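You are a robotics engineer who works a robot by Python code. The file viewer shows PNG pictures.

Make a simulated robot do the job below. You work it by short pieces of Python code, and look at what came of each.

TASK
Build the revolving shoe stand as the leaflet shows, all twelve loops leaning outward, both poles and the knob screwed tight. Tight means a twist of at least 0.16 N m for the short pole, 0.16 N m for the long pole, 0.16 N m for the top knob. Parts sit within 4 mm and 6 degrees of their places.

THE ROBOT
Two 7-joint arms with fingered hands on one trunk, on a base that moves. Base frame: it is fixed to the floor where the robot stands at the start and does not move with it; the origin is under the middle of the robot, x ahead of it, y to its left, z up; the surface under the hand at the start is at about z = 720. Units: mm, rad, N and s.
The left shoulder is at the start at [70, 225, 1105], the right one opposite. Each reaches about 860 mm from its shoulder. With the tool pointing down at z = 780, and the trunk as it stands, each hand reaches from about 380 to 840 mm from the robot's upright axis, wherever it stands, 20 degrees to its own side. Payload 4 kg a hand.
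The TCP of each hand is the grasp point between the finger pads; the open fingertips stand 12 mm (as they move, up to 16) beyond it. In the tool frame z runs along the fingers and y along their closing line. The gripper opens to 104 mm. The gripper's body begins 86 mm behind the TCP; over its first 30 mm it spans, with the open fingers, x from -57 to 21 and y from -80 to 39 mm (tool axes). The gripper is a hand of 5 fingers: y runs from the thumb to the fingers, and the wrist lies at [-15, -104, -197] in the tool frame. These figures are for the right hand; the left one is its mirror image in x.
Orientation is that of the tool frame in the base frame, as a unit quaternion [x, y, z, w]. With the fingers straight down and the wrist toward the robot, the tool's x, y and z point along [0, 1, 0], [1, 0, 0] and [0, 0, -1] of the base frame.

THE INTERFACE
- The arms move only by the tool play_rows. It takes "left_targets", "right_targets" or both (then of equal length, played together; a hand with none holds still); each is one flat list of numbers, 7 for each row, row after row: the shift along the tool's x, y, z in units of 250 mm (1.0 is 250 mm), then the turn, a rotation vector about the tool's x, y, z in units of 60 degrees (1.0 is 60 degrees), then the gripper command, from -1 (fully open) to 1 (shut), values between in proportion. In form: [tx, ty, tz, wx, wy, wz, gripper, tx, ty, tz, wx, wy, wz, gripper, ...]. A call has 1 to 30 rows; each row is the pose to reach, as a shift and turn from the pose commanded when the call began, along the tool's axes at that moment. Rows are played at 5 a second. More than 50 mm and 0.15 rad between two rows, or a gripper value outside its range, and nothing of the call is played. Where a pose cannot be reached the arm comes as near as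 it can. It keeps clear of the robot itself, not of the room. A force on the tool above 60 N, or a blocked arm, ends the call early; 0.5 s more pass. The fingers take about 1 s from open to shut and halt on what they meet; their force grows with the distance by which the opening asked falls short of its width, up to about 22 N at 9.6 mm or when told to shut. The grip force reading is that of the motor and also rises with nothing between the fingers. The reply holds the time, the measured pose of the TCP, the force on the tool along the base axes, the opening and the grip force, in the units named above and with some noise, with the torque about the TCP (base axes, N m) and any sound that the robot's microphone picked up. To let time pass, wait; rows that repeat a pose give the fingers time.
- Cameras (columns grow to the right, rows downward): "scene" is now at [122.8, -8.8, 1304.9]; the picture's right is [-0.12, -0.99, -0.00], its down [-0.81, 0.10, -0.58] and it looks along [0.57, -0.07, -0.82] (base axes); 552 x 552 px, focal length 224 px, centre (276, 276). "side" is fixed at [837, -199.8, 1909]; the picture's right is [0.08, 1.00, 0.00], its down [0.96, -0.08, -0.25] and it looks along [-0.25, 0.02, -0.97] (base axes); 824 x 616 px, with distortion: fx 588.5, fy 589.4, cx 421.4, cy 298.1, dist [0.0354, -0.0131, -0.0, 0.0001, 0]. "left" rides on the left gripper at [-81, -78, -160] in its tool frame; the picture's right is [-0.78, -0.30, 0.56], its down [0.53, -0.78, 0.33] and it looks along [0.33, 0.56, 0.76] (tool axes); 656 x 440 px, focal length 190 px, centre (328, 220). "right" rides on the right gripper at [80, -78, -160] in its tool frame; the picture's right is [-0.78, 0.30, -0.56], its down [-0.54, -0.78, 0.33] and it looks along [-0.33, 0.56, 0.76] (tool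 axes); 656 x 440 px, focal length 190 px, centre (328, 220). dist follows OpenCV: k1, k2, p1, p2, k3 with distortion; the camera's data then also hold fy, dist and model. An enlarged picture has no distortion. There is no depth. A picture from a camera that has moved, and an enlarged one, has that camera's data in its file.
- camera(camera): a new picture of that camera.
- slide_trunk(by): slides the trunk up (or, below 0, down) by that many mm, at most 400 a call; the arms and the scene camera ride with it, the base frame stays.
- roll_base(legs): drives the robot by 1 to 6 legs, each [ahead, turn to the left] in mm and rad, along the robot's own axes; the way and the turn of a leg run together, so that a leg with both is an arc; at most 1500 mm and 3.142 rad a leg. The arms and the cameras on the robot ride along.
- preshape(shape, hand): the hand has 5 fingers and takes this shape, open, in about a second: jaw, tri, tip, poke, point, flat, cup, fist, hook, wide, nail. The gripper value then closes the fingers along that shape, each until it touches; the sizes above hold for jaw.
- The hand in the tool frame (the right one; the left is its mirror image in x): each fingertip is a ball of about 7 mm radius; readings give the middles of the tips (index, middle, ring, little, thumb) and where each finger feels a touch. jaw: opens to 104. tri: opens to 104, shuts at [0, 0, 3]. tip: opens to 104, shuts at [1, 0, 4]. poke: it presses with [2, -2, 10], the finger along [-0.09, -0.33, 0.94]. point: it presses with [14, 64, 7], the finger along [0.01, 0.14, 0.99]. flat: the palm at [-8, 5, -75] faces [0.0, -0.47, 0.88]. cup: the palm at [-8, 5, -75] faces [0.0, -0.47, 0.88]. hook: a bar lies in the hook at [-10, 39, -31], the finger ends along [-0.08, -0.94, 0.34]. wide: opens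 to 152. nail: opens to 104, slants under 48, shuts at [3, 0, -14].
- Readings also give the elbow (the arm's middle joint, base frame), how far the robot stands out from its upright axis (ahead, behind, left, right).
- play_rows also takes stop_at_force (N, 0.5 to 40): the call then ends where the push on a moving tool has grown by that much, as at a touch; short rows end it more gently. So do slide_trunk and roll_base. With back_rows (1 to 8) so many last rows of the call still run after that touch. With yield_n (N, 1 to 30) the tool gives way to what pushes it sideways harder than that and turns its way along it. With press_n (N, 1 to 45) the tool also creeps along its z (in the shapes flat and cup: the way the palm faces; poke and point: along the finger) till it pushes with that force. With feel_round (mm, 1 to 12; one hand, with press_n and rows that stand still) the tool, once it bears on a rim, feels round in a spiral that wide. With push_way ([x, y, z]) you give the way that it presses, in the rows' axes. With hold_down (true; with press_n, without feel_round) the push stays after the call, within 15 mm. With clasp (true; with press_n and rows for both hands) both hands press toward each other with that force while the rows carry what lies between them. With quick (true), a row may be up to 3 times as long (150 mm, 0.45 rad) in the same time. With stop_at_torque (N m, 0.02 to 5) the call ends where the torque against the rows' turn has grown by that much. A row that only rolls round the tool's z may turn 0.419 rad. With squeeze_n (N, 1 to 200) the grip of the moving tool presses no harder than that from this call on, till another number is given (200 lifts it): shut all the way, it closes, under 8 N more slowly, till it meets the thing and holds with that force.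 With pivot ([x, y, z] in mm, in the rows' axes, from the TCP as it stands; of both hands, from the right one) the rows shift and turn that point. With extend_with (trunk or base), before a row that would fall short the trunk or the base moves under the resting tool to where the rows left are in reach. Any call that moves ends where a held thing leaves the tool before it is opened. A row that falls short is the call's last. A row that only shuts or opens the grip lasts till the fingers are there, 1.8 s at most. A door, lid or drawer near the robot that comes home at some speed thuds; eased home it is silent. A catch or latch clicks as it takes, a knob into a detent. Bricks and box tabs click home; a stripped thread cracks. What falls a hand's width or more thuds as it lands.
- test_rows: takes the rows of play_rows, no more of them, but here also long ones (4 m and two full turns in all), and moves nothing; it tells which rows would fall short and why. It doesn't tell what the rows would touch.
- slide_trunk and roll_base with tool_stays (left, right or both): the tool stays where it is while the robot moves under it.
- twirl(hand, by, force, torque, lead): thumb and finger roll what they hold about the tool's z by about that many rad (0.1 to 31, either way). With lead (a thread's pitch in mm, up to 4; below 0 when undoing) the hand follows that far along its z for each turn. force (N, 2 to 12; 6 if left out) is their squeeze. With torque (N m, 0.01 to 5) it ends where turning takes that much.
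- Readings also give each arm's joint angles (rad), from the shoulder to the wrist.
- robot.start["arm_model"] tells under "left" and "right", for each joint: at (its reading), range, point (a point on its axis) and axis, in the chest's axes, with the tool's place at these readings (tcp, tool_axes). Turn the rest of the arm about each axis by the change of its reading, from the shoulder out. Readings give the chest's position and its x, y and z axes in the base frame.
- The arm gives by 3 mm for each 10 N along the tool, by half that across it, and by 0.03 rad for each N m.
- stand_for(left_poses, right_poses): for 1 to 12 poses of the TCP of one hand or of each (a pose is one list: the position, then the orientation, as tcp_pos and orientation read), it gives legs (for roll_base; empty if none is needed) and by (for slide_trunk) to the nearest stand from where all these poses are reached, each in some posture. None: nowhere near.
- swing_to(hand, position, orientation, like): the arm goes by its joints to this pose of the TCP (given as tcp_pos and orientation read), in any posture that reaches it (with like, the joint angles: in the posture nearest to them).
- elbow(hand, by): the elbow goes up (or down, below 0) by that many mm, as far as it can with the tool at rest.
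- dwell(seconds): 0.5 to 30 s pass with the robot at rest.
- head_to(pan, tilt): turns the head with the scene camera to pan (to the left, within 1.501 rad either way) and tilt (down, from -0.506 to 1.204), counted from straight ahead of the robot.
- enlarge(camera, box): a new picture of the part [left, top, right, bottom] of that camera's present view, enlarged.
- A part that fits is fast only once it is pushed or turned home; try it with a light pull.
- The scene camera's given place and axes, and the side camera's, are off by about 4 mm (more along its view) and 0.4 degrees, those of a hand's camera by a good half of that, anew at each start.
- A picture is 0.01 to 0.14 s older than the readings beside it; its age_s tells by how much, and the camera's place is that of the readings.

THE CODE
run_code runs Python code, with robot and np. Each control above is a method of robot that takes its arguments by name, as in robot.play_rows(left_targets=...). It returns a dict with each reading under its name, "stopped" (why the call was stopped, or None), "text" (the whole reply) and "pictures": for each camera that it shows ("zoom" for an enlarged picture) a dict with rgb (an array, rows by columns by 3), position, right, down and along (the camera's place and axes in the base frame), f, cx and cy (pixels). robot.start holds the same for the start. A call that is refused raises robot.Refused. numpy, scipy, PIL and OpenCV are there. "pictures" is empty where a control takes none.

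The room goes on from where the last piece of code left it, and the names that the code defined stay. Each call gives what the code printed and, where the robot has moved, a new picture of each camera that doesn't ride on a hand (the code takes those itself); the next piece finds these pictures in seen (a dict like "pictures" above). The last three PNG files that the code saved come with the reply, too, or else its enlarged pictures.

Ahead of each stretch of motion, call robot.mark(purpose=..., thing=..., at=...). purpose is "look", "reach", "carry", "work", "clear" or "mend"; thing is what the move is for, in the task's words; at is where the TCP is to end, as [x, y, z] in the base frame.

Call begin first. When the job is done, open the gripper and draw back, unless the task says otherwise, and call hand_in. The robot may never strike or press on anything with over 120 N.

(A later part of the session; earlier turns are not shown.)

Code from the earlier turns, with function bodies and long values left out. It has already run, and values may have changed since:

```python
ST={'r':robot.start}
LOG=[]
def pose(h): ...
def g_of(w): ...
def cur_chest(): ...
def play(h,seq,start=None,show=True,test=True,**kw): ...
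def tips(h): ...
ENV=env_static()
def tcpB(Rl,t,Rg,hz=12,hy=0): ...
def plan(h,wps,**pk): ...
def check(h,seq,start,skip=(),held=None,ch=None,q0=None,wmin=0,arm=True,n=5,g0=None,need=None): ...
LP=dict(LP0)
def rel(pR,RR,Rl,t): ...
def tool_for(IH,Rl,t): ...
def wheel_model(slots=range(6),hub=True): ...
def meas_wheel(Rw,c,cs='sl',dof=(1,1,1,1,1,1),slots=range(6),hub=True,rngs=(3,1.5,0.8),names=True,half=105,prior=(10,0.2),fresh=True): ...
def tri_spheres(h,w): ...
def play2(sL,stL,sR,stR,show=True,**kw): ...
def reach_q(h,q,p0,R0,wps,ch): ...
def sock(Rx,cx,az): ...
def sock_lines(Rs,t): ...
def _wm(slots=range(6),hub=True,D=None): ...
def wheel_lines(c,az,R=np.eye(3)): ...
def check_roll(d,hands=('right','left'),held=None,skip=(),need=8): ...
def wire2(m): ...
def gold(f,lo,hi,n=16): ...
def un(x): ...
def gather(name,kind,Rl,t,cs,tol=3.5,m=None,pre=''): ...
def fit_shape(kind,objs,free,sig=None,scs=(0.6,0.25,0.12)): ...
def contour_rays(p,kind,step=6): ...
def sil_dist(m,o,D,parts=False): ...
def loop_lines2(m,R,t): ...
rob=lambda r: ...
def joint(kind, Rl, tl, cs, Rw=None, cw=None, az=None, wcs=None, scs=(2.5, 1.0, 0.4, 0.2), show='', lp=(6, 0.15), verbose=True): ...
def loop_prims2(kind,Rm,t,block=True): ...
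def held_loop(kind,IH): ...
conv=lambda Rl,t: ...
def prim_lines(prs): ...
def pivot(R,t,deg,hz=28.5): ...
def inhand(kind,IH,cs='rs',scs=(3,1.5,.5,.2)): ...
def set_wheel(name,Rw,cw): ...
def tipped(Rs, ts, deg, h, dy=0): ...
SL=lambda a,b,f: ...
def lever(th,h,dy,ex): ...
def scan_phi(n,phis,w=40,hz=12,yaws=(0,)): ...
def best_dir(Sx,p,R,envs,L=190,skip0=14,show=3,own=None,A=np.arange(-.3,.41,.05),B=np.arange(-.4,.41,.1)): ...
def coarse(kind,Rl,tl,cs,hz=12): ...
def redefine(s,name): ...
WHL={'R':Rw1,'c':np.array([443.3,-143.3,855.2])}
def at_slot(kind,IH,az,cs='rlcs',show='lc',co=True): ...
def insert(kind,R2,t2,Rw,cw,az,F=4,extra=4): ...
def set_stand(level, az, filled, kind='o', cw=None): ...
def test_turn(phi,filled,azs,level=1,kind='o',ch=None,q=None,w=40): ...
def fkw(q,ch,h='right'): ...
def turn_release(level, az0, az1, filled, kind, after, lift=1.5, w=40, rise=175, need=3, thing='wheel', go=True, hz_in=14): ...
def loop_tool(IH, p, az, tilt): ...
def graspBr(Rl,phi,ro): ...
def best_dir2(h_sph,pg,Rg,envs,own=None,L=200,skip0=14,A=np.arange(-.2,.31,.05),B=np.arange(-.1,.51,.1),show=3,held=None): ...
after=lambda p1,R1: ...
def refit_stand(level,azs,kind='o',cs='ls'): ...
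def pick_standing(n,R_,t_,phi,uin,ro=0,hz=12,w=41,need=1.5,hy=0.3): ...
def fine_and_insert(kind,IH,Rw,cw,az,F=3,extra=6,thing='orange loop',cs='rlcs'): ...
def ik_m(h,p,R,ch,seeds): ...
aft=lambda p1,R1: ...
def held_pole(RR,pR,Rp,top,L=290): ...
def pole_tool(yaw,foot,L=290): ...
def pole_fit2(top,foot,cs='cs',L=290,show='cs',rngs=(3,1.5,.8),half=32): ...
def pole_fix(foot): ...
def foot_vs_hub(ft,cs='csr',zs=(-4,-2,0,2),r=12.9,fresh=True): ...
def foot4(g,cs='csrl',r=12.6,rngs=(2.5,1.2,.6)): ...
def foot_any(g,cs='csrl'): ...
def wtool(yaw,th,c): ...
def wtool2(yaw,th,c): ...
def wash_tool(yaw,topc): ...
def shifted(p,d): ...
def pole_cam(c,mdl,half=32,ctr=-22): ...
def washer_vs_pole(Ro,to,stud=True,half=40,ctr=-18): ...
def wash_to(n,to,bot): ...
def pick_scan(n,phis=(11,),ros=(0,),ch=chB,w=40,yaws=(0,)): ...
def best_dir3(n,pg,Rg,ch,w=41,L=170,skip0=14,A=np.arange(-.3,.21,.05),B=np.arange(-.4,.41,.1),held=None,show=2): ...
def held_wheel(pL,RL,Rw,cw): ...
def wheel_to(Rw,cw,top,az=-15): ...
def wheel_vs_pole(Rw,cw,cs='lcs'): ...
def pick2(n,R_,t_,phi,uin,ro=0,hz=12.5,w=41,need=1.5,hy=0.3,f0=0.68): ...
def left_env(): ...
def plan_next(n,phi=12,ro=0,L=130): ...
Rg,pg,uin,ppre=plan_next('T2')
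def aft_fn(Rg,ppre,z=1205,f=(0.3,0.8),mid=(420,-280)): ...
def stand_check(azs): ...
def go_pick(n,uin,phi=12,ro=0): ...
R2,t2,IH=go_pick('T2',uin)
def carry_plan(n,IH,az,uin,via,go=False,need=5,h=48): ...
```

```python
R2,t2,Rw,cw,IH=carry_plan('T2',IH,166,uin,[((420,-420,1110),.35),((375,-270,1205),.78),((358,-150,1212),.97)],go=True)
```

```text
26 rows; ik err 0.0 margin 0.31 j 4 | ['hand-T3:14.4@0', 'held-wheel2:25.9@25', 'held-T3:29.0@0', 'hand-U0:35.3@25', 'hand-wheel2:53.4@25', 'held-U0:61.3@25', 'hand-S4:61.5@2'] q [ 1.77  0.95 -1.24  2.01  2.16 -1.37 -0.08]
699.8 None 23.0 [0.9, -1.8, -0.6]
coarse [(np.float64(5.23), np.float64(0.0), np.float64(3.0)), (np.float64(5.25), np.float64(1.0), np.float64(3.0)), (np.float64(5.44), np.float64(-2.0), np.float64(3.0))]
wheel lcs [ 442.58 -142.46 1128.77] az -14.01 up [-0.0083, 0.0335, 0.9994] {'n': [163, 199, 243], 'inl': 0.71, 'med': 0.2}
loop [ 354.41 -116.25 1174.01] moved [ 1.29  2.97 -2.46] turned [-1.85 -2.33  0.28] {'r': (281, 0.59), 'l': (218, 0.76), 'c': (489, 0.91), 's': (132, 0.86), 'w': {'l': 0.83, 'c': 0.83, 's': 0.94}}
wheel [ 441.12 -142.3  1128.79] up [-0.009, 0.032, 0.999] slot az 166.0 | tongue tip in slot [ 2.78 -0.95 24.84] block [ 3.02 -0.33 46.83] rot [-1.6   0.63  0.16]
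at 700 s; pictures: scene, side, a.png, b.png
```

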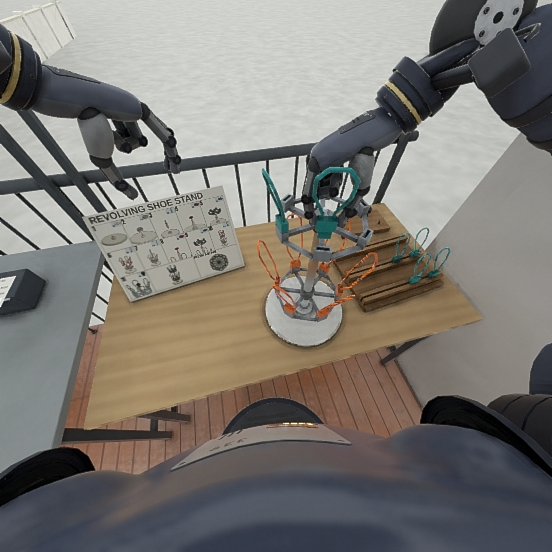

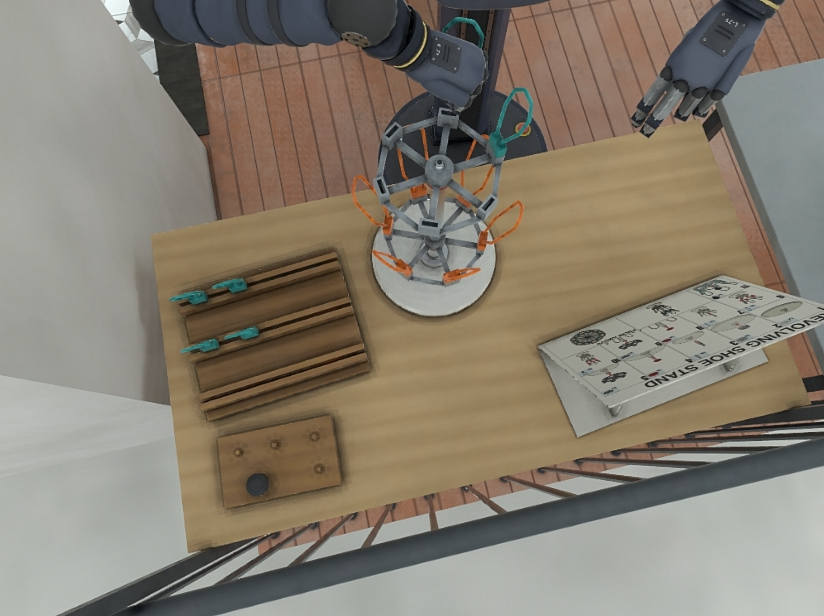

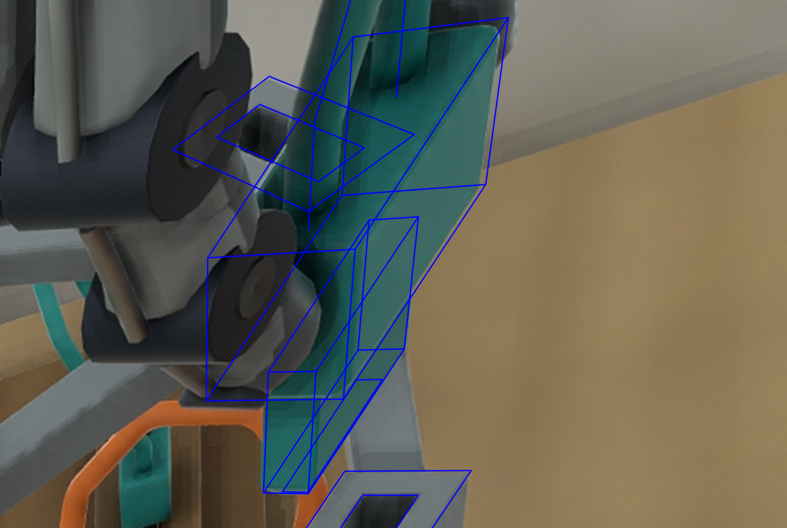

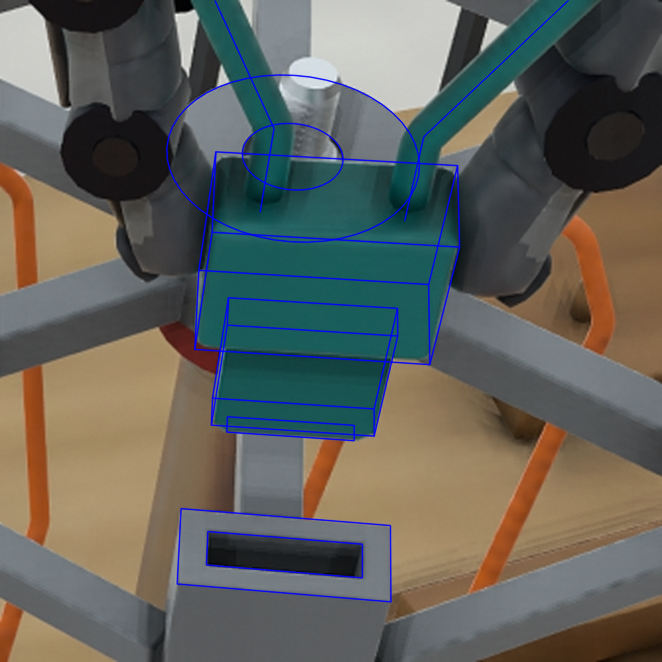

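```python
R2,t2,Rw,cw,IH=fine_and_insert('t',IH,Rw,cw,166,thing='teal loop',extra=7)
Rg,pg,uin,ppre=plan_next('T3')
turn_release(2,166,105,(-60,),'t',aft_fn(Rg,ppre,mid=(425,-300)),go=False,need=-99,rise=62)
```

```text
4 rows; ik err 0.0 margin 0.47 j 4 | ['held-wheel2:6.2@3', 'hand-U0:35.3@3', 'hand-wheel2:36.2@3', 'held-U0:59.8@3', 'hand-pole2:63.6@3'] q [ 1.7   0.97 -1.23  2.04  2.15 -1.33 -0.09]
wheel lcs [ 442.6  -142.48 1128.82] az -13.99 up [-0.0072, 0.0328, 0.9994] {'n': [151, 188, 226], 'inl': 0.69, 'med': 0.22}
loop [ 353.11 -119.94 1155.82] moved [-0.33 -0.46  0.59] turned [0.07 0.05 0.05] {'r': (288, 0.66), 'l': (231, 0.76), 'c': (516, 0.89), 's': (118, 0.9), 'w': {'l': 0.78, 'c': 0.75, 's': 0.89}}
wheel [ 440.65 -142.19 1128.8 ] up [-0.01, 0.031, 0.999] slot az 166.0 | tongue tip in slot [-0.53 -0.27  6.61] block [-0.42 -0.17 28.61] rot [-0.27  0.29  0.17]
t 703.5 stopped in row 10 (right hand): the force on the tool changed by as much as was asked; the commanded pose now lies on the row's line, as far along as the tool got [0.2, -1.0, 0.3] 23.0 []
wheel lcs [ 442.33 -142.39 1128.91] az -14.17 up [-0.0286, 0.0259, 0.9993] {'n': [142, 143, 214], 'inl': 0.66, 'med': 0.2}
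coarse [(np.float64(3.54), np.float64(0.0), 0), (np.float64(3.93), np.float64(-1.0), 0), (np.float64(4.42), np.float64(1.0), 0)]
loop [ 353.72 -120.23 1126.66] moved [ 0.28 -0.11 -0.03] turned [-0.96 -0.24 -0.15] {'r': (308, 0.73), 'l': (204, 0.64), 'c': (494, 0.83), 's': (123, 0.89), 'w': {'l': 0.73, 'c': 0.81, 's': 0.91}}
wheel [ 440.84 -142.33 1129.03] up [-0.031, 0.026, 0.999] slot az 165.8 | tongue tip in slot [ -0.04   0.15 -21.04] block [ 0.04 -0.1   0.96] rot [0.64 0.21 0.21]
([(6.9, 'T3'), (9.9, 'T4'), (88.6, 'T5'), (94.4, 'T6')], -0.2, 0.0)
turn: clearance (29.1, 'U0') margin 0.29 0.0
21 rows; ik err 0.0 margin 0.3 j 4 | ['hand-U1:3.5@0', 'hand-U0:23.5@2', 'hand-pole2:39.8@0', 'hand-T3:48.9@20', 'hand-T4:57.8@20', 'hand-washer2:67.8@0'] q [ 1.48  1.43 -1.85  1.79  0.75 -1.23  2.05]
at 703 s; pictures: scene, side, a.png, b.png
```

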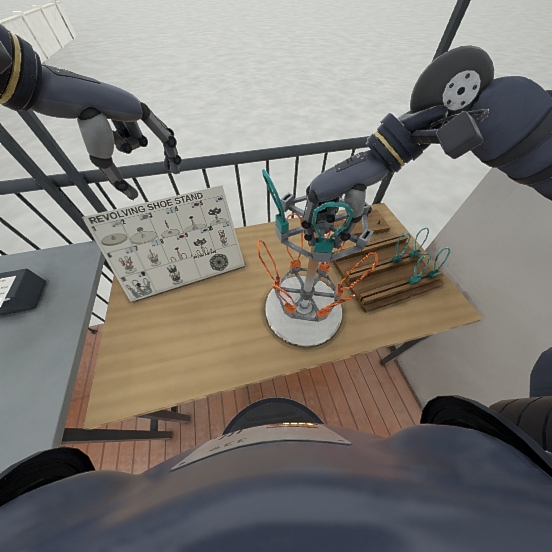

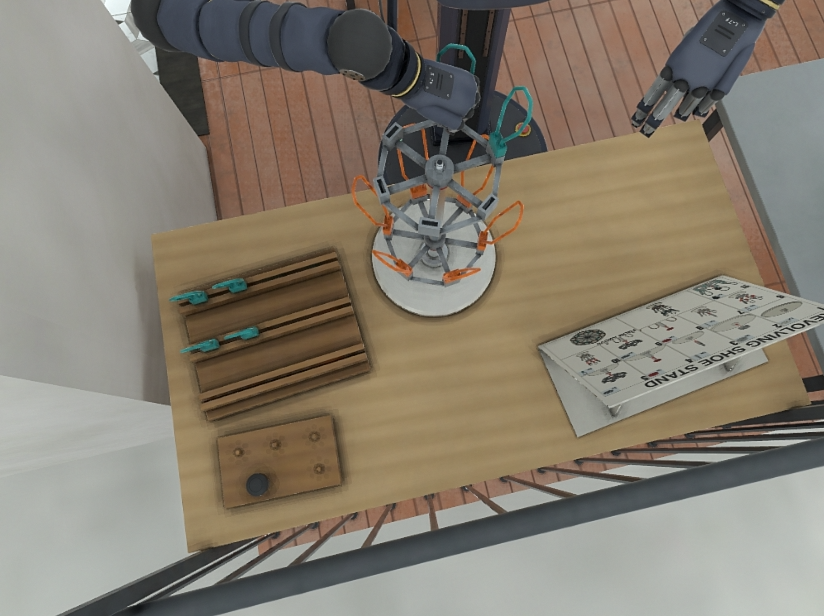

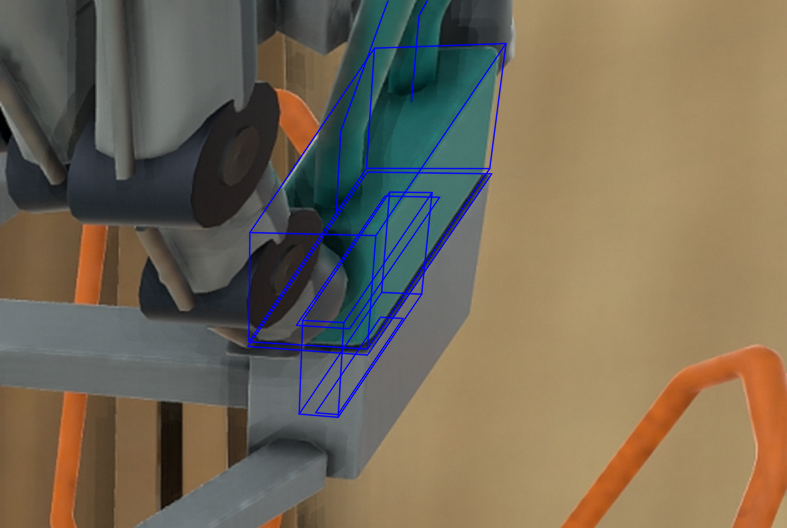

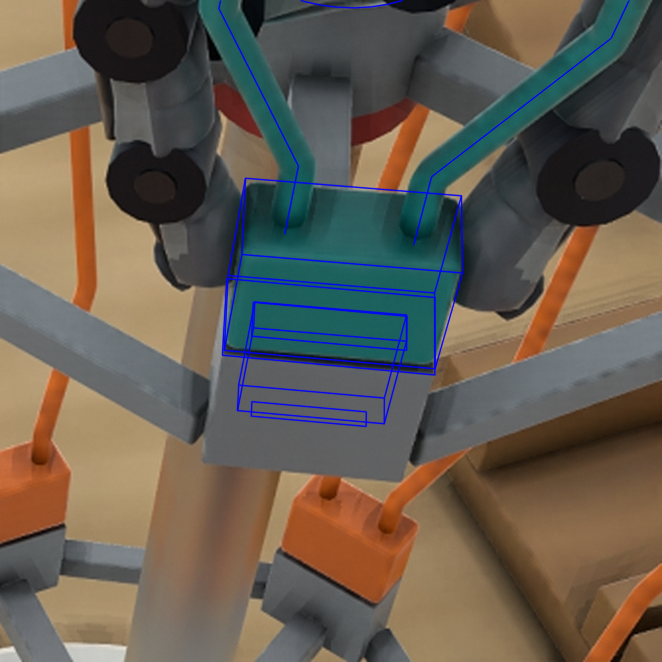

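```python
def quiet(r): print(r['clock'],r['stopped'],r['right_contact_force'])
import io,contextlib
def tr(*a,**k):
    b=io.StringIO()
    try:
        with contextlib.redirect_stdout(b): r=turn_release(*a,**k)
    finally: print('\n'.join(l for l in b.getvalue().split('\n') if not l.startswith('   right')))
    return r
r=tr(2,165.8,105,(-60,),'t',aft_fn(Rg,ppre,mid=(425,-300)),need=2,rise=62)
stand_check((105,45))
R2,t2,IH=go_pick('T3',uin)
```

```text
turn: clearance (29.4, 'U0') margin 0.29 0.0
21 rows; ik err 0.0 margin 0.3 j 4 | ['hand-U1:3.8@0', 'hand-U0:23.8@2', 'hand-pole2:39.8@0', 'hand-T3:48.9@20', 'hand-T4:57.8@20', 'hand-washer2:67.8@0'] q [ 1.48  1.43 -1.85  1.79  0.75 -1.23  2.05]
turned None [-0.4, -1.2, 0.7]
t 712.1 stopped: None

wheel lcs [ 443.09 -142.27 1128.93] az -74.21 up [0.0117, 0.0516, 0.9986] {'n': [143, 226, 228], 'inl': 0.75, 'med': 0.22}
105 [0.42 0.21 1.04] [ 0.05 -0.21  0.23] {'l': (462, 0.78), 'c': (299, 0.81), 's': (554, 0.89), 'w': {}}
45 [ 0.15 -0.02  1.13] [0.18 0.06 0.08] {'l': (353, 0.89), 'c': (508, 0.79), 's': (459, 0.87), 'w': {}}
loop [ 489.61 -543.47  763.69] moved [0.96 0.21 1.1 ] turned [0.48 0.11 0.05] {'r': (391, 0.96), 'c': (449, 0.88), 's': (305, 0.83), 'w': {}}
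8 rows; ik err 0.0 margin 0.72 j 3 | ['hand-T4:8.8@6', 'hand-table:49.9@7', 'hand-T5:84.5@7', 'hand-T6:89.1@7', 'hand-S4:137.6@3'] q [ 1.16  1.18 -1.85  1.48  0.62 -0.99  2.28]
own 5.6
None [0.1, 0.8, -0.7] None off [ 0.19  0.04 -1.15]
loop [ 489.9  -542.41  764.92] moved [0.29 1.06 1.62] turned [-0.07  0.31 -0.47] {'r': (337, 0.57), 'w': {}}
fingers in loop frame [[27.7, -0.0, 11.3], [-27.9, -0.1, 11.4]] camera ok False
grip 26.4 14.5 [[0.9, 14.0, 4.7], None, None, None, [0.2, -17.1, 3.1]]
at 715 s; pictures: scene, side, a.png
```

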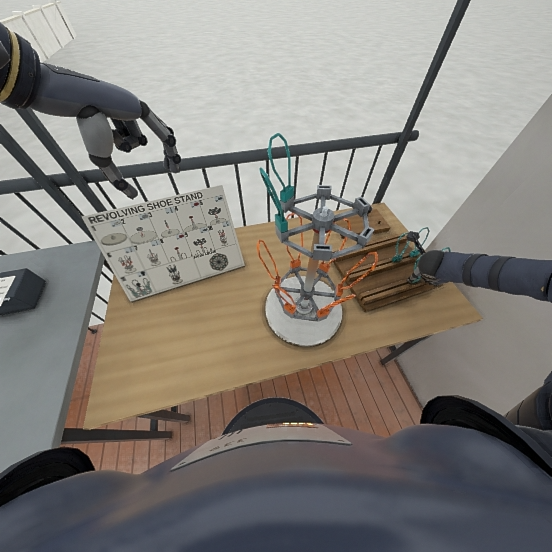

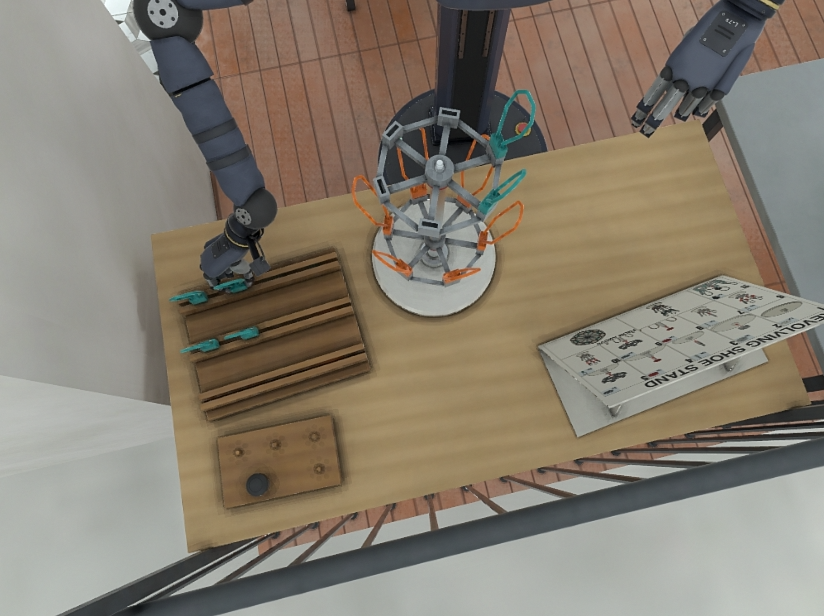

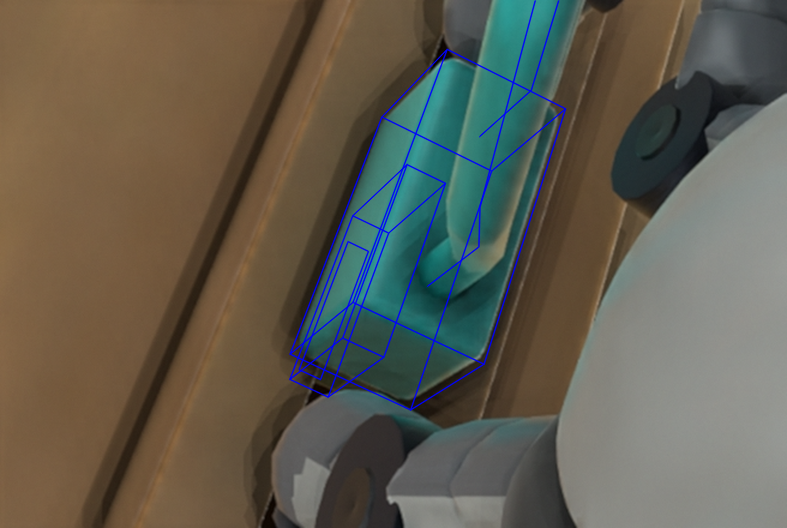

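```python
R2,t2,Rw,cw,IH=carry_plan('T3',IH,165,uin,[((430,-465,1100),.35),((378,-285,1205),.78),((358,-150,1212),.97)],go=True)
```

```text
26 rows; ik err 0.0 margin 0.46 j 4 | ['hand-T4:12.3@1', 'held-wheel2:25.9@25', 'held-T4:26.7@0', 'hand-U0:35.8@25', 'hand-wheel2:51.7@25', 'held-U0:61.5@25', 'hand-pole2:78.8@25'] q [ 1.87  0.95 -1.38  2.    2.21 -1.32 -0.1 ]
720.9 None 25.2 [0.3, -0.2, -0.1]
coarse [(np.float64(4.76), np.float64(-6.0), np.float64(1.5)), (np.float64(4.77), np.float64(-7.0), np.float64(1.5)), (np.float64(4.87), np.float64(-5.0), np.float64(1.5))]
wheel lcs [ 443.04 -142.17 1128.77] az -74.17 up [0.0136, 0.0528, 0.9985] {'n': [127, 173, 229], 'inl': 0.73, 'med': 0.2}
loop [ 354.99 -116.18 1174.17] moved [-0.29  0.98 -3.31] turned [ 2.39 -0.99  1.07] {'r': (289, 0.78), 'l': (195, 0.75), 'c': (536, 0.92), 's': (146, 0.85), 'w': {'l': 0.84, 'c': 0.81, 's': 0.9}}
wheel [ 441.88 -141.75 1129.18] up [0.011, 0.05, 0.999] slot az 165.8 | tongue tip in slot [ 0.82 -0.98 23.33] block [ 1.14  0.42 45.29] rot [-3.66  0.87  0.92]
at 721 s; pictures: scene, side, a.png, b.png
```

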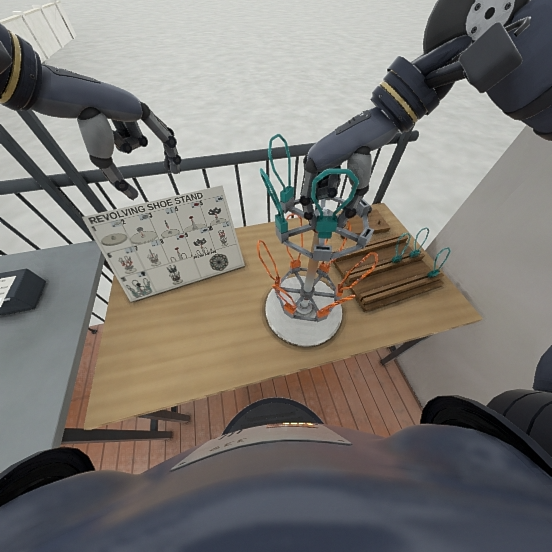

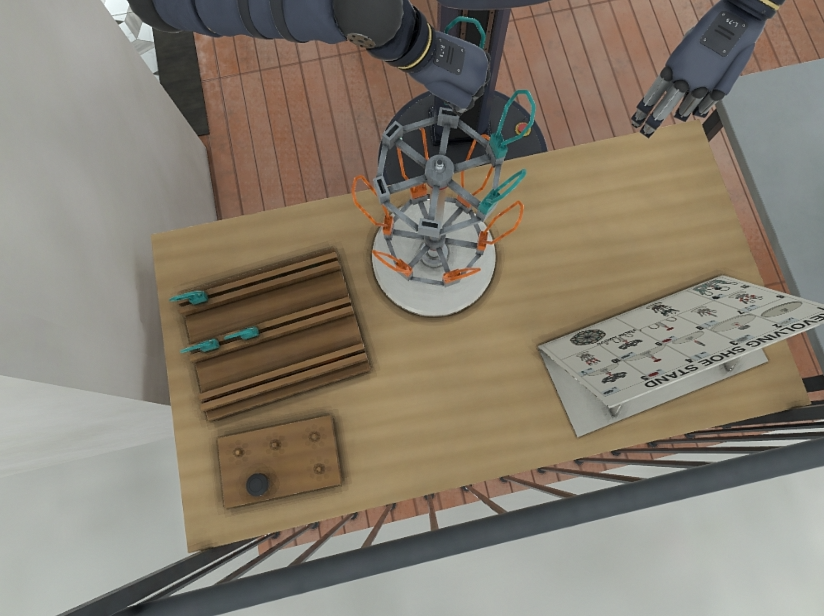

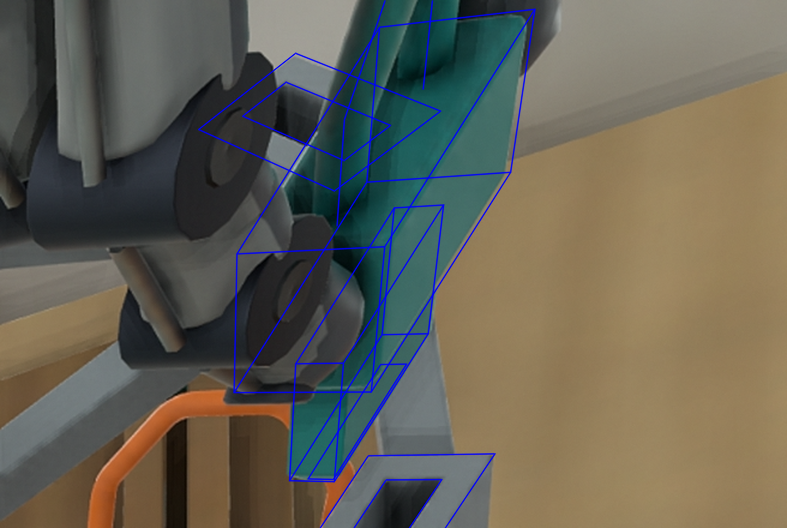

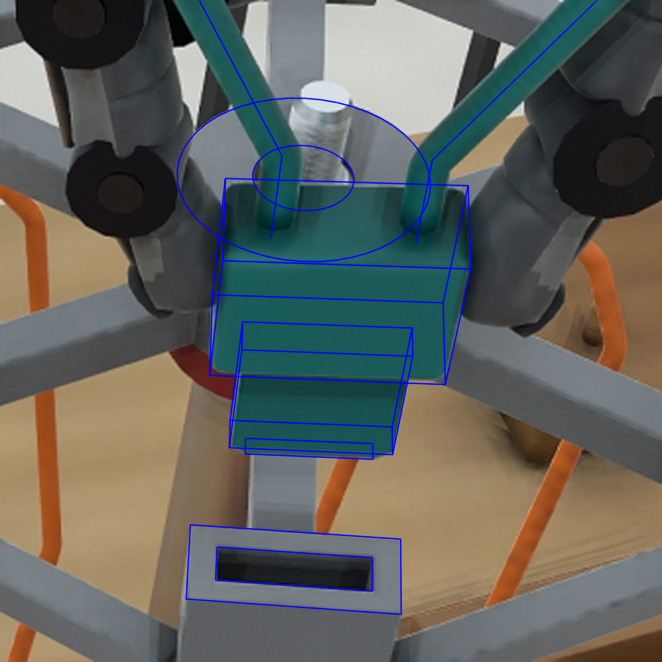

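```python
R2,t2,Rw,cw,IH=fine_and_insert('t',IH,Rw,cw,165,thing='teal loop',extra=8)
Rg,pg,uin,ppre=plan_next('T4')
tr(2,165.8,105,(-60,-120),'t',aft_fn(Rg,ppre,mid=(430,-320)),go=False,need=-99,rise=62)
```

```text
3 rows; ik err 0.0 margin 0.5 j 4 | ['held-wheel2:6.6@2', 'hand-U0:33.3@2', 'hand-wheel2:35.8@2', 'held-U0:59.4@2', 'hand-pole2:61.4@2'] q [ 1.8   0.97 -1.37  2.01  2.21 -1.3  -0.1 ]
wheel lcs [ 443.08 -142.24 1128.87] az -74.16 up [0.0131, 0.0512, 0.9986] {'n': [119, 177, 196], 'inl': 0.71, 'med': 0.21}
loop [ 355.71 -119.76 1159.19] moved [-0.06 -0.1  -0.03] turned [0.08 0.07 0.05] {'r': (315, 0.75), 'l': (253, 0.77), 'c': (526, 0.91), 's': (130, 0.91), 'w': {'l': 0.77, 'c': 0.76, 's': 0.89}}
wheel [ 442.38 -142.45 1129.63] up [0.01, 0.049, 0.999] slot az 165.7 | tongue tip in slot [-0.74 -0.44  7.79] block [-0.86 -0.49 29.79] rot [ 0.13 -0.33  0.2 ]
t 724.5 stopped in row 10 (right hand): the force on the tool changed by as much as was asked; the commanded pose now lies on the row's line, as far along as the tool got [-0.6, -0.5, 1.2] 25.2 []
wheel lcs [ 442.62 -142.17 1129.03] az -74.13 up [-0.0264, 0.0474, 0.9985] {'n': [143, 124, 197], 'inl': 0.67, 'med': 0.23}
coarse [(np.float64(3.99), np.float64(-1.0), 0), (np.float64(4.21), np.float64(0.0), 0), (np.float64(4.31), np.float64(0.0), -1.5)]
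loop [ 354.89 -119.93 1126.15] moved [-0.15 -0.    0.55] turned [ 0.2  -0.43 -0.02] {'r': (315, 0.82), 'l': (217, 0.66), 'c': (494, 0.87), 's': (134, 0.9), 'w': {'l': 0.7, 'c': 0.76, 's': 0.9}}
wheel [ 442.04 -142.21 1128.43] up [-0.029, 0.046, 0.999] slot az 165.9 | tongue tip in slot [  0.02   0.53 -20.69] block [ 0.26 -0.03  1.31] rot [1.45 0.62 0.12]
([(6.8, 'T4'), (87.4, 'T6'), (95.2, 'T5')], -0.2, 0.0)
turn: clearance (25.7, 'U0') margin 0.32 0.0
23 rows; ik err 0.0 margin 0.32 j 4 | ['hand-U2:1.9@0', 'hand-U0:19.9@2', 'hand-pole2:36.2@0', 'hand-T4:49.2@22', 'hand-U1:61.3@6', 'hand-washer2:63.6@0'] q [ 1.66  1.41 -2.05  1.52  0.86 -1.03  1.86]
at 724 s; pictures: scene, side, a.png, b.png
```

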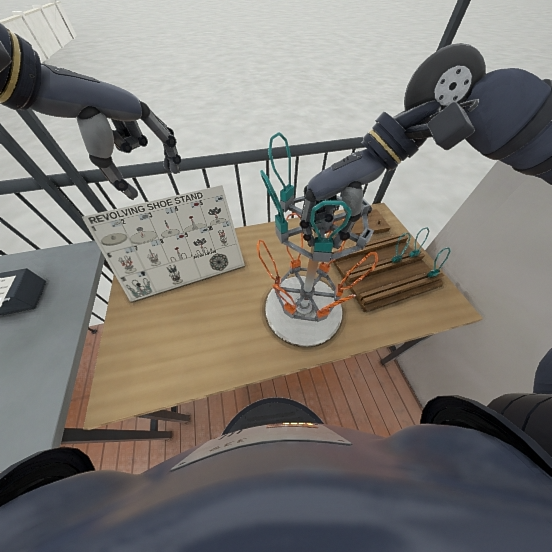

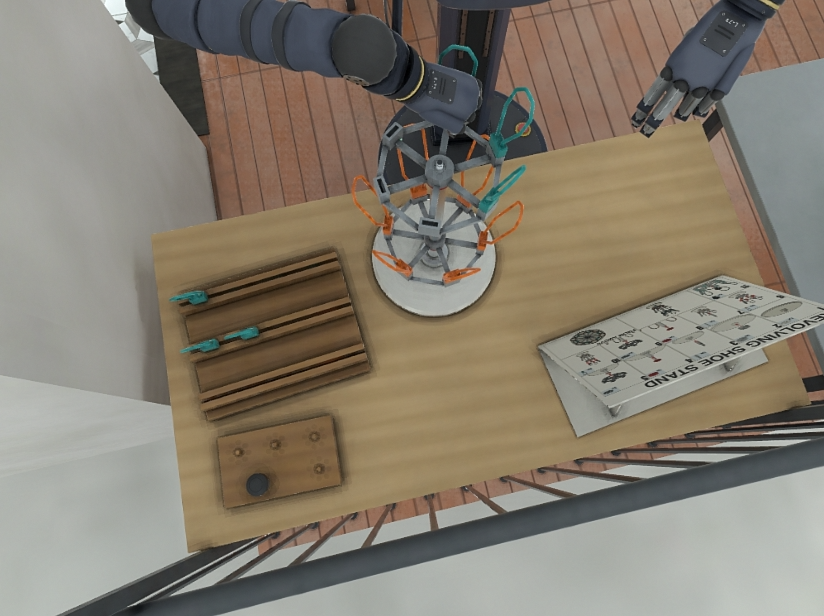

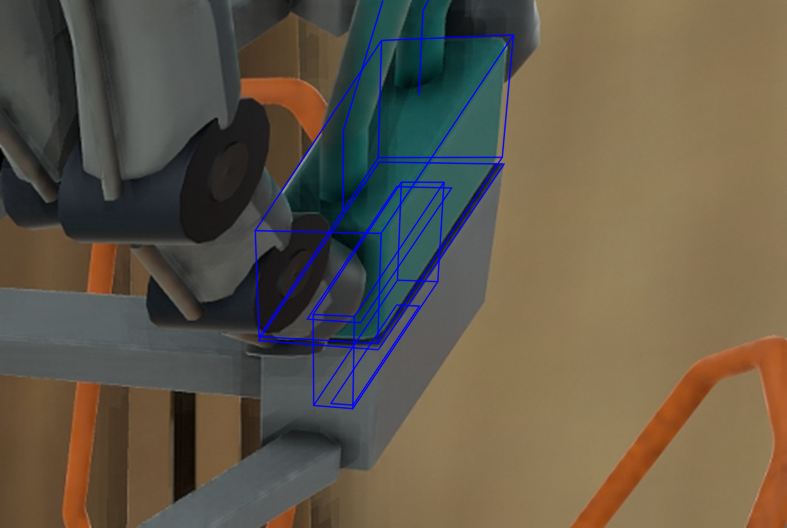

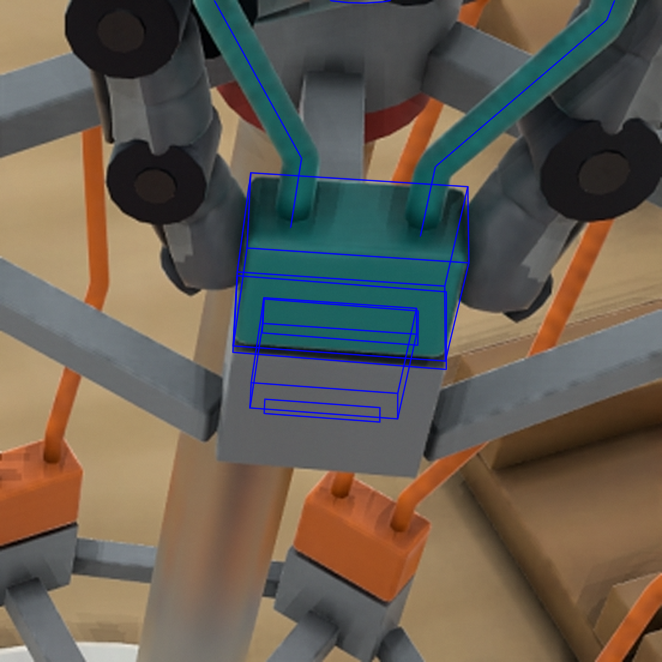

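```python
r=tr(2,165.8,105,(-60,-120),'t',aft_fn(Rg,ppre,mid=(430,-320)),need=1,rise=62)
stand_check((105,45,-15))
R2,t2,IH=go_pick('T4',uin)
```

```text
turn: clearance (25.7, 'U0') margin 0.32 0.0
23 rows; ik err 0.0 margin 0.32 j 4 | ['hand-U2:1.9@0', 'hand-U0:19.9@2', 'hand-pole2:36.2@0', 'hand-T4:49.2@22', 'hand-U1:61.3@6', 'hand-washer2:63.6@0'] q [ 1.66  1.41 -2.05  1.52  0.86 -1.03  1.86]
turned None [-0.4, -0.2, 0.9]
t 732.7 stopped: None

wheel lcs [ 443.43 -142.66 1128.89] az -135.89 up [0.0325, 0.0292, 0.999] {'n': [125, 207, 215], 'inl': 0.69, 'med': 0.22}
105 [0.45 0.11 0.95] [ 0.02 -0.12  0.11] {'l': (465, 0.78), 'c': (322, 0.8), 's': (556, 0.88), 'w': {}}
45 [0.18 0.38 0.99] [0.06 0.07 0.41] {'l': (358, 0.88), 'c': (508, 0.79), 's': (470, 0.96), 'w': {}}
-15 [-0.04  0.15  0.9 ] [-0.09  0.17  0.03] {'l': (442, 0.78), 'c': (481, 0.87), 's': (552, 0.87), 'w': {}}
loop [ 506.01 -622.7   763.57] moved [-0.84 -1.32  0.57] turned [ 0.47  0.16 -0.04] {'r': (376, 0.98), 'c': (450, 0.88), 's': (316, 0.83), 'w': {}}
8 rows; ik err 0.0 margin 0.66 j 3 | ['hand-table:49.9@7', 'hand-T6:85.0@7', 'hand-T5:93.6@7', 'hand-wall:97.0@0', 'arm-T5:167.0@7'] q [ 1.2   1.16 -1.91  1.19  0.78 -0.78  2.07]
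own 6.3
None [0.8, 0.3, 0.9] None off [1.72 0.76 0.78]
loop [ 506.78 -622.22  763.6 ] moved [0.77 0.48 0.3 ] turned [ 0.1  -0.85  0.31] {'r': (328, 0.7), 'w': {}}
fingers in loop frame [[27.1, 1.0, 11.6], [-27.2, 0.9, 13.7]] camera ok True
grip 26.7 14.3 [[0.4, 14.6, 3.5], None, None, None, [0.3, -17.3, 3.1]]
at 736 s; pictures: scene, side, a.png
```

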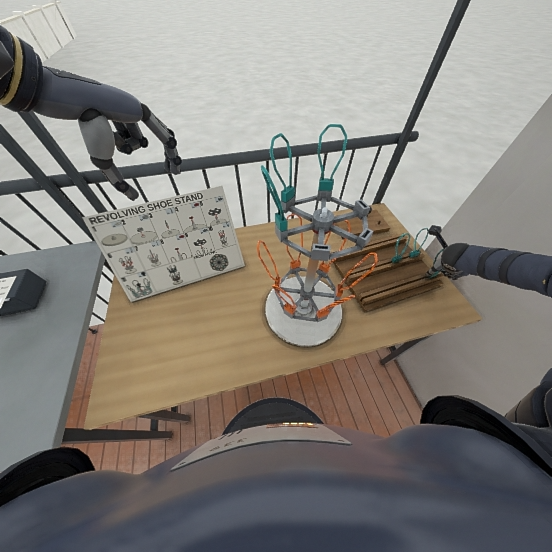

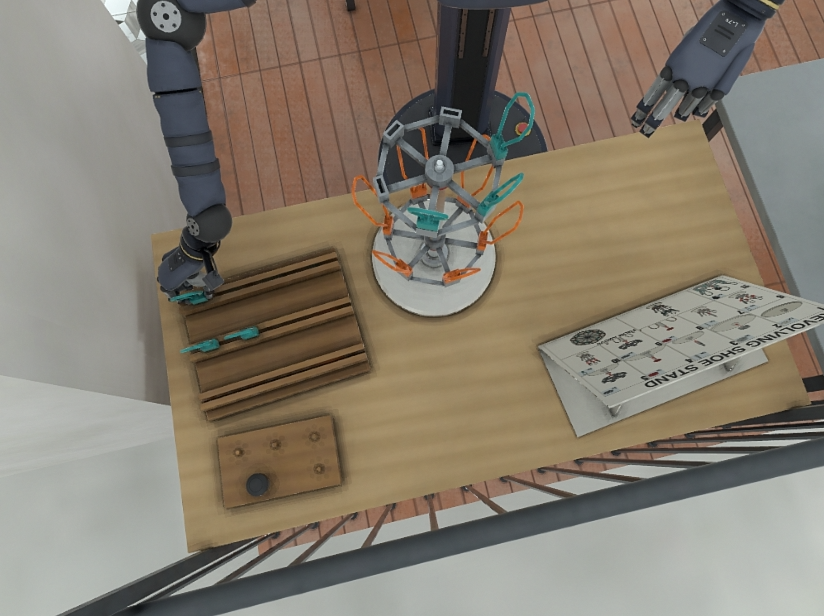

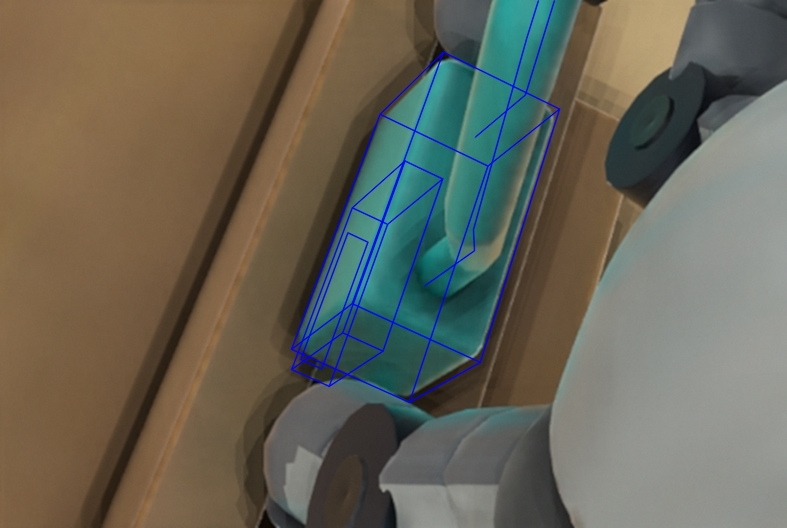

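```python
R2,t2,Rw,cw,IH=carry_plan('T4',IH,164,uin,[((440,-505,1090),.35),((380,-300,1205),.78),((358,-150,1212),.97)],go=True)
```

```text
26 rows; ik err 0.0 margin 0.51 j 4 | ['held-wheel2:25.9@25', 'hand-U0:35.8@25', 'hand-wheel2:52.8@25', 'held-U0:61.6@25', 'held-pole2:78.4@23', 'hand-pole2:79.6@25', 'hand-T6:82.9@0'] q [ 1.85  0.94 -1.36  1.99  2.2  -1.32 -0.07]
741.6 None 20.4 [0.0, 0.2, -0.8]
coarse [(np.float64(6.27), np.float64(-8.0), np.float64(1.5)), (np.float64(6.28), np.float64(-7.0), np.float64(0.0)), (np.float64(6.33), np.float64(-7.0), np.float64(1.5))]
wheel lcs [ 443.47 -142.68 1128.91] az -135.87 up [0.0323, 0.0295, 0.999] {'n': [126, 182, 200], 'inl': 0.69, 'med': 0.24}
loop [ 364.26 -119.45 1163.13] moved [  3.61  -1.87 -15.  ] turned [ 0.7  -0.32  2.89] {'r': (307, 0.82), 'l': (189, 0.65), 'c': (427, 0.82), 's': (104, 0.6), 'w': {'l': 0.83, 'c': 0.79, 's': 0.8}}
wheel [ 442.28 -142.58 1128.56] up [0.032, 0.029, 0.999] slot az 164.2 | tongue tip in slot [ -0.65 -10.7   10.9 ] block [-0.22 -7.85 32.71] rot [-7.41  1.31  2.75]
at 742 s; pictures: scene, side, a.png, b.png
```

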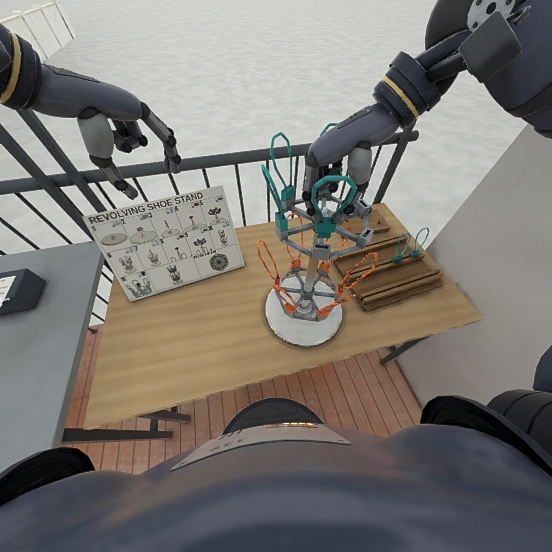

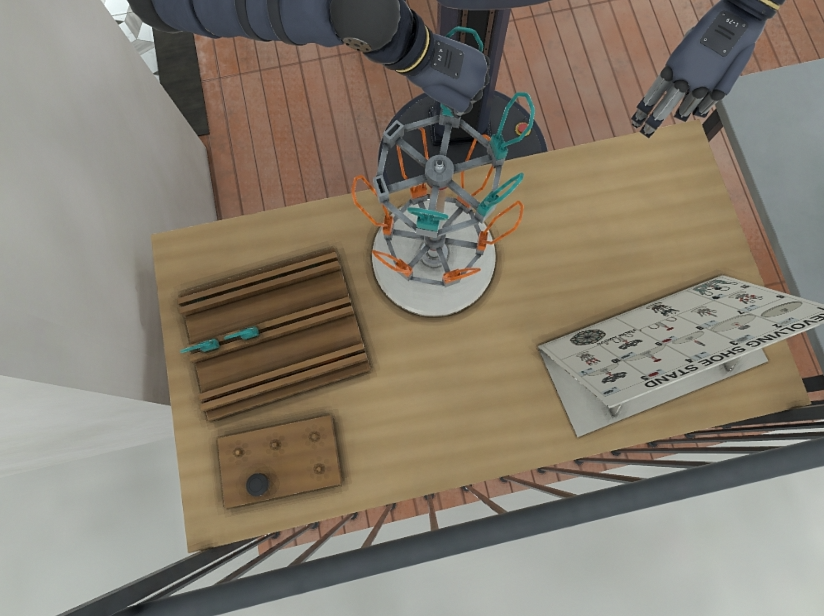

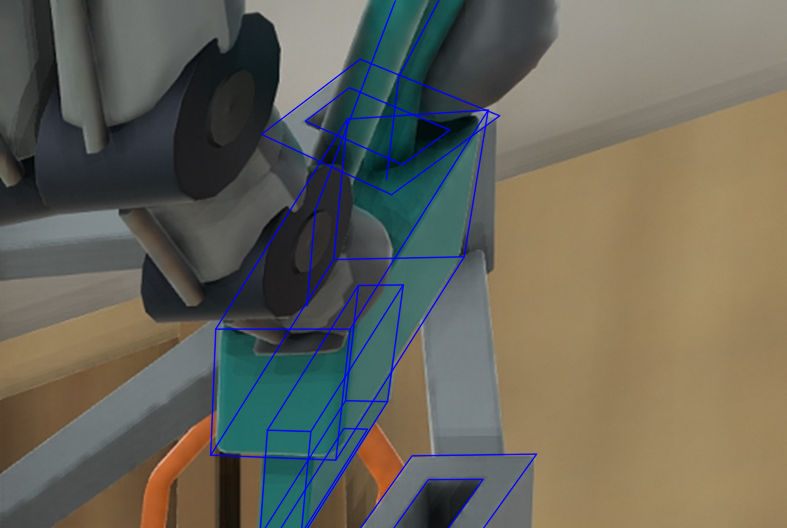

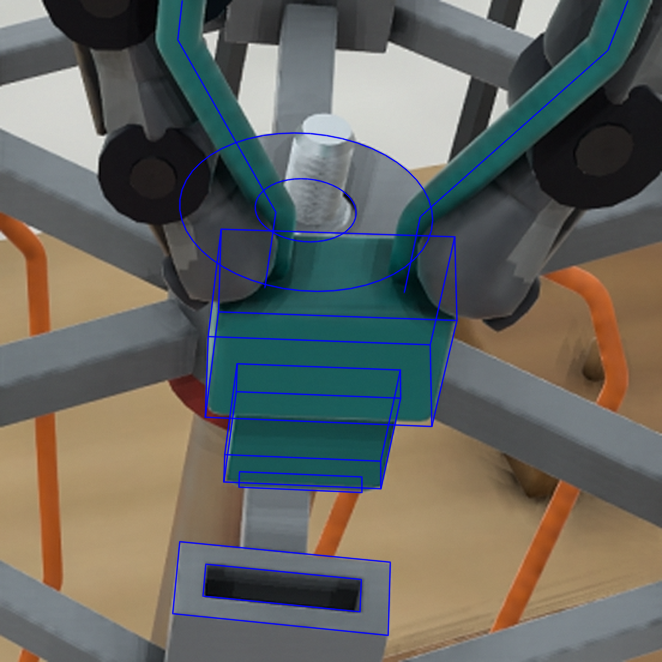

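```python
R2,t2,Rw,cw,IH=at_slot('t',IH,164,co=False,show='r')
print(LOG[-1]['right_fingertips'],LOG[-1].get('right_touch'),LOG[-1]['right_finger_force'])
print('fingers in loop frame',((tips('right')[[0,4]]-t2)@R2).round(1).tolist(),'phi',np.degrees(np.arctan2(IH[0][2,1],-IH[0][2,2])))
Rs,ts=sock(Rw,cw,164); p1,R1=tool_for(IH,Rs,ts+Rs@[0,0,29]); H=held_loop('t',IH); pR,RR=pose('right')
seq=[(*tool_for(IH,SL(R2,Rs,f),t2+(ts+Rs@[0,0,29]-t2)*[f,f,f**3]),1) for f in (.2,.5,.8,1)]; check('right',seq,(pR,RR),held=H)
check('right',[(*tool_for(IH,Rs,ts),1)],(p1,R1))
```

```text
wheel lcs [ 443.49 -142.68 1128.91] az -135.9 up [0.0321, 0.0296, 0.999] {'n': [134, 183, 201], 'inl': 0.67, 'med': 0.26}
loop [ 364.36 -119.43 1162.91] moved [ 0.11  0.03 -0.22] turned [-0.04  0.02  0.05] {'r': (299, 0.84), 'l': (216, 0.75), 'c': (525, 0.82), 's': (199, 0.7), 'w': {'l': 0.82, 'c': 0.79, 's': 0.81}}
wheel [ 442.34 -142.63 1128.33] up [0.032, 0.029, 0.999] slot az 164.1 | tongue tip in slot [ -0.65 -10.74  10.92] block [-0.21 -7.89 32.73] rot [-7.44  1.32  2.84]
[[1.5, 13.9, 3.4], [-7.8, -1.6, -59.4], [-24.0, -4.4, -65.6], [-37.8, -4.3, -71.0], [0.5, -18.1, 1.7]] [[-0.7, 11.4, 2.0], None, None, None, [-2.0, -13.3, 1.0]] 6.5
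fingers in loop frame [[14.4, 3.9, 29.0], [-17.7, 4.1, 30.0]] phi 19.334815190148305
4 rows; ik err 0.0 margin 0.53 j 4 | ['held-wheel2:6.3@3', 'hand-U0:35.6@3', 'hand-wheel2:49.1@3', 'held-U0:59.7@3', 'hand-pole2:69.6@3'] q [ 1.81  0.97 -1.36  1.97  2.27 -1.3  -0.03]
1 rows; ik err 0.0 margin 0.5 j 4 | ['hand-wheel2:20.1@0', 'hand-U0:31.6@0', 'hand-pole2:45.8@0', 'hand-washer2:76.3@0', 'hand-U1:86.7@0'] q [ 1.76  0.99 -1.39  2.01  2.22 -1.25 -0.06]
at 742 s; pictures: a.png
```

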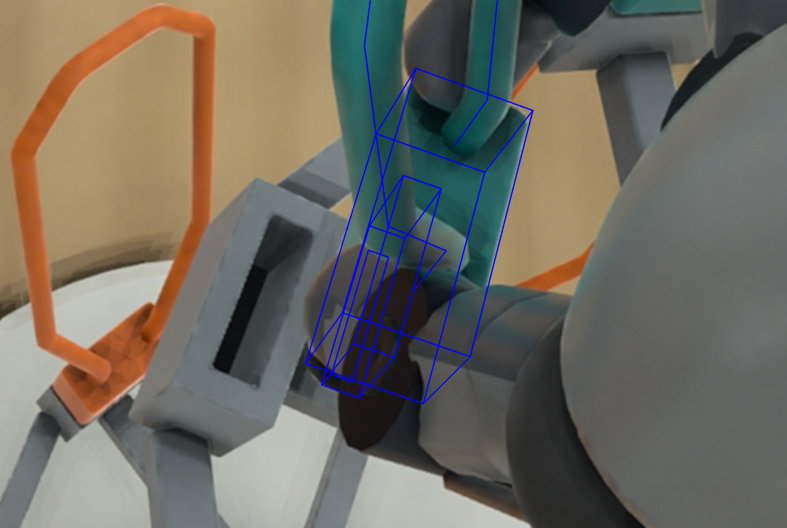

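```python
r=play('right',seq,(pR,RR),show=False); print(r['clock'],r['stopped'],r['right_width'],r['right_finger_force'],r.get('right_touch'))
R2,t2,Rw,cw,IH=at_slot('t',IH,164,co=True,show='lc'); print('fingers in loop frame',((tips('right')[[0,4]]-t2)@R2).round(1).tolist())
```

```text
742.8 None 20.4 5.9 [[-0.7, 11.3, 2.0], None, None, None, [-1.4, -13.2, 1.4]]
wheel lcs [ 443.45 -142.65 1128.83] az -135.85 up [0.0329, 0.0293, 0.999] {'n': [130, 179, 184], 'inl': 0.66, 'med': 0.23}
coarse [(np.float64(3.33), np.float64(0.0), 0), (np.float64(4.16), np.float64(-1.0), 0), (np.float64(4.42), np.float64(1.0), 0)]
loop [ 356.51 -116.92 1160.35] moved [ 0.02 -0.18  0.26] turned [-0.13  0.03  0.18] {'r': (305, 0.83), 'l': (272, 0.82), 'c': (511, 0.8), 's': (118, 0.89), 'w': {'l': 0.73, 'c': 0.74, 's': 0.81}}
wheel [ 442.82 -142.83 1128.44] up [0.034, 0.028, 0.999] slot az 164.0 | tongue tip in slot [-0.05  0.77  7.67] block [ 0.04  0.87 29.66] rot [-0.28  0.22  0.07]
fingers in loop frame [[14.5, 3.8, 28.8], [-17.5, 4.1, 29.8]]
at 743 s; pictures: scene, side, a.png, b.png
```

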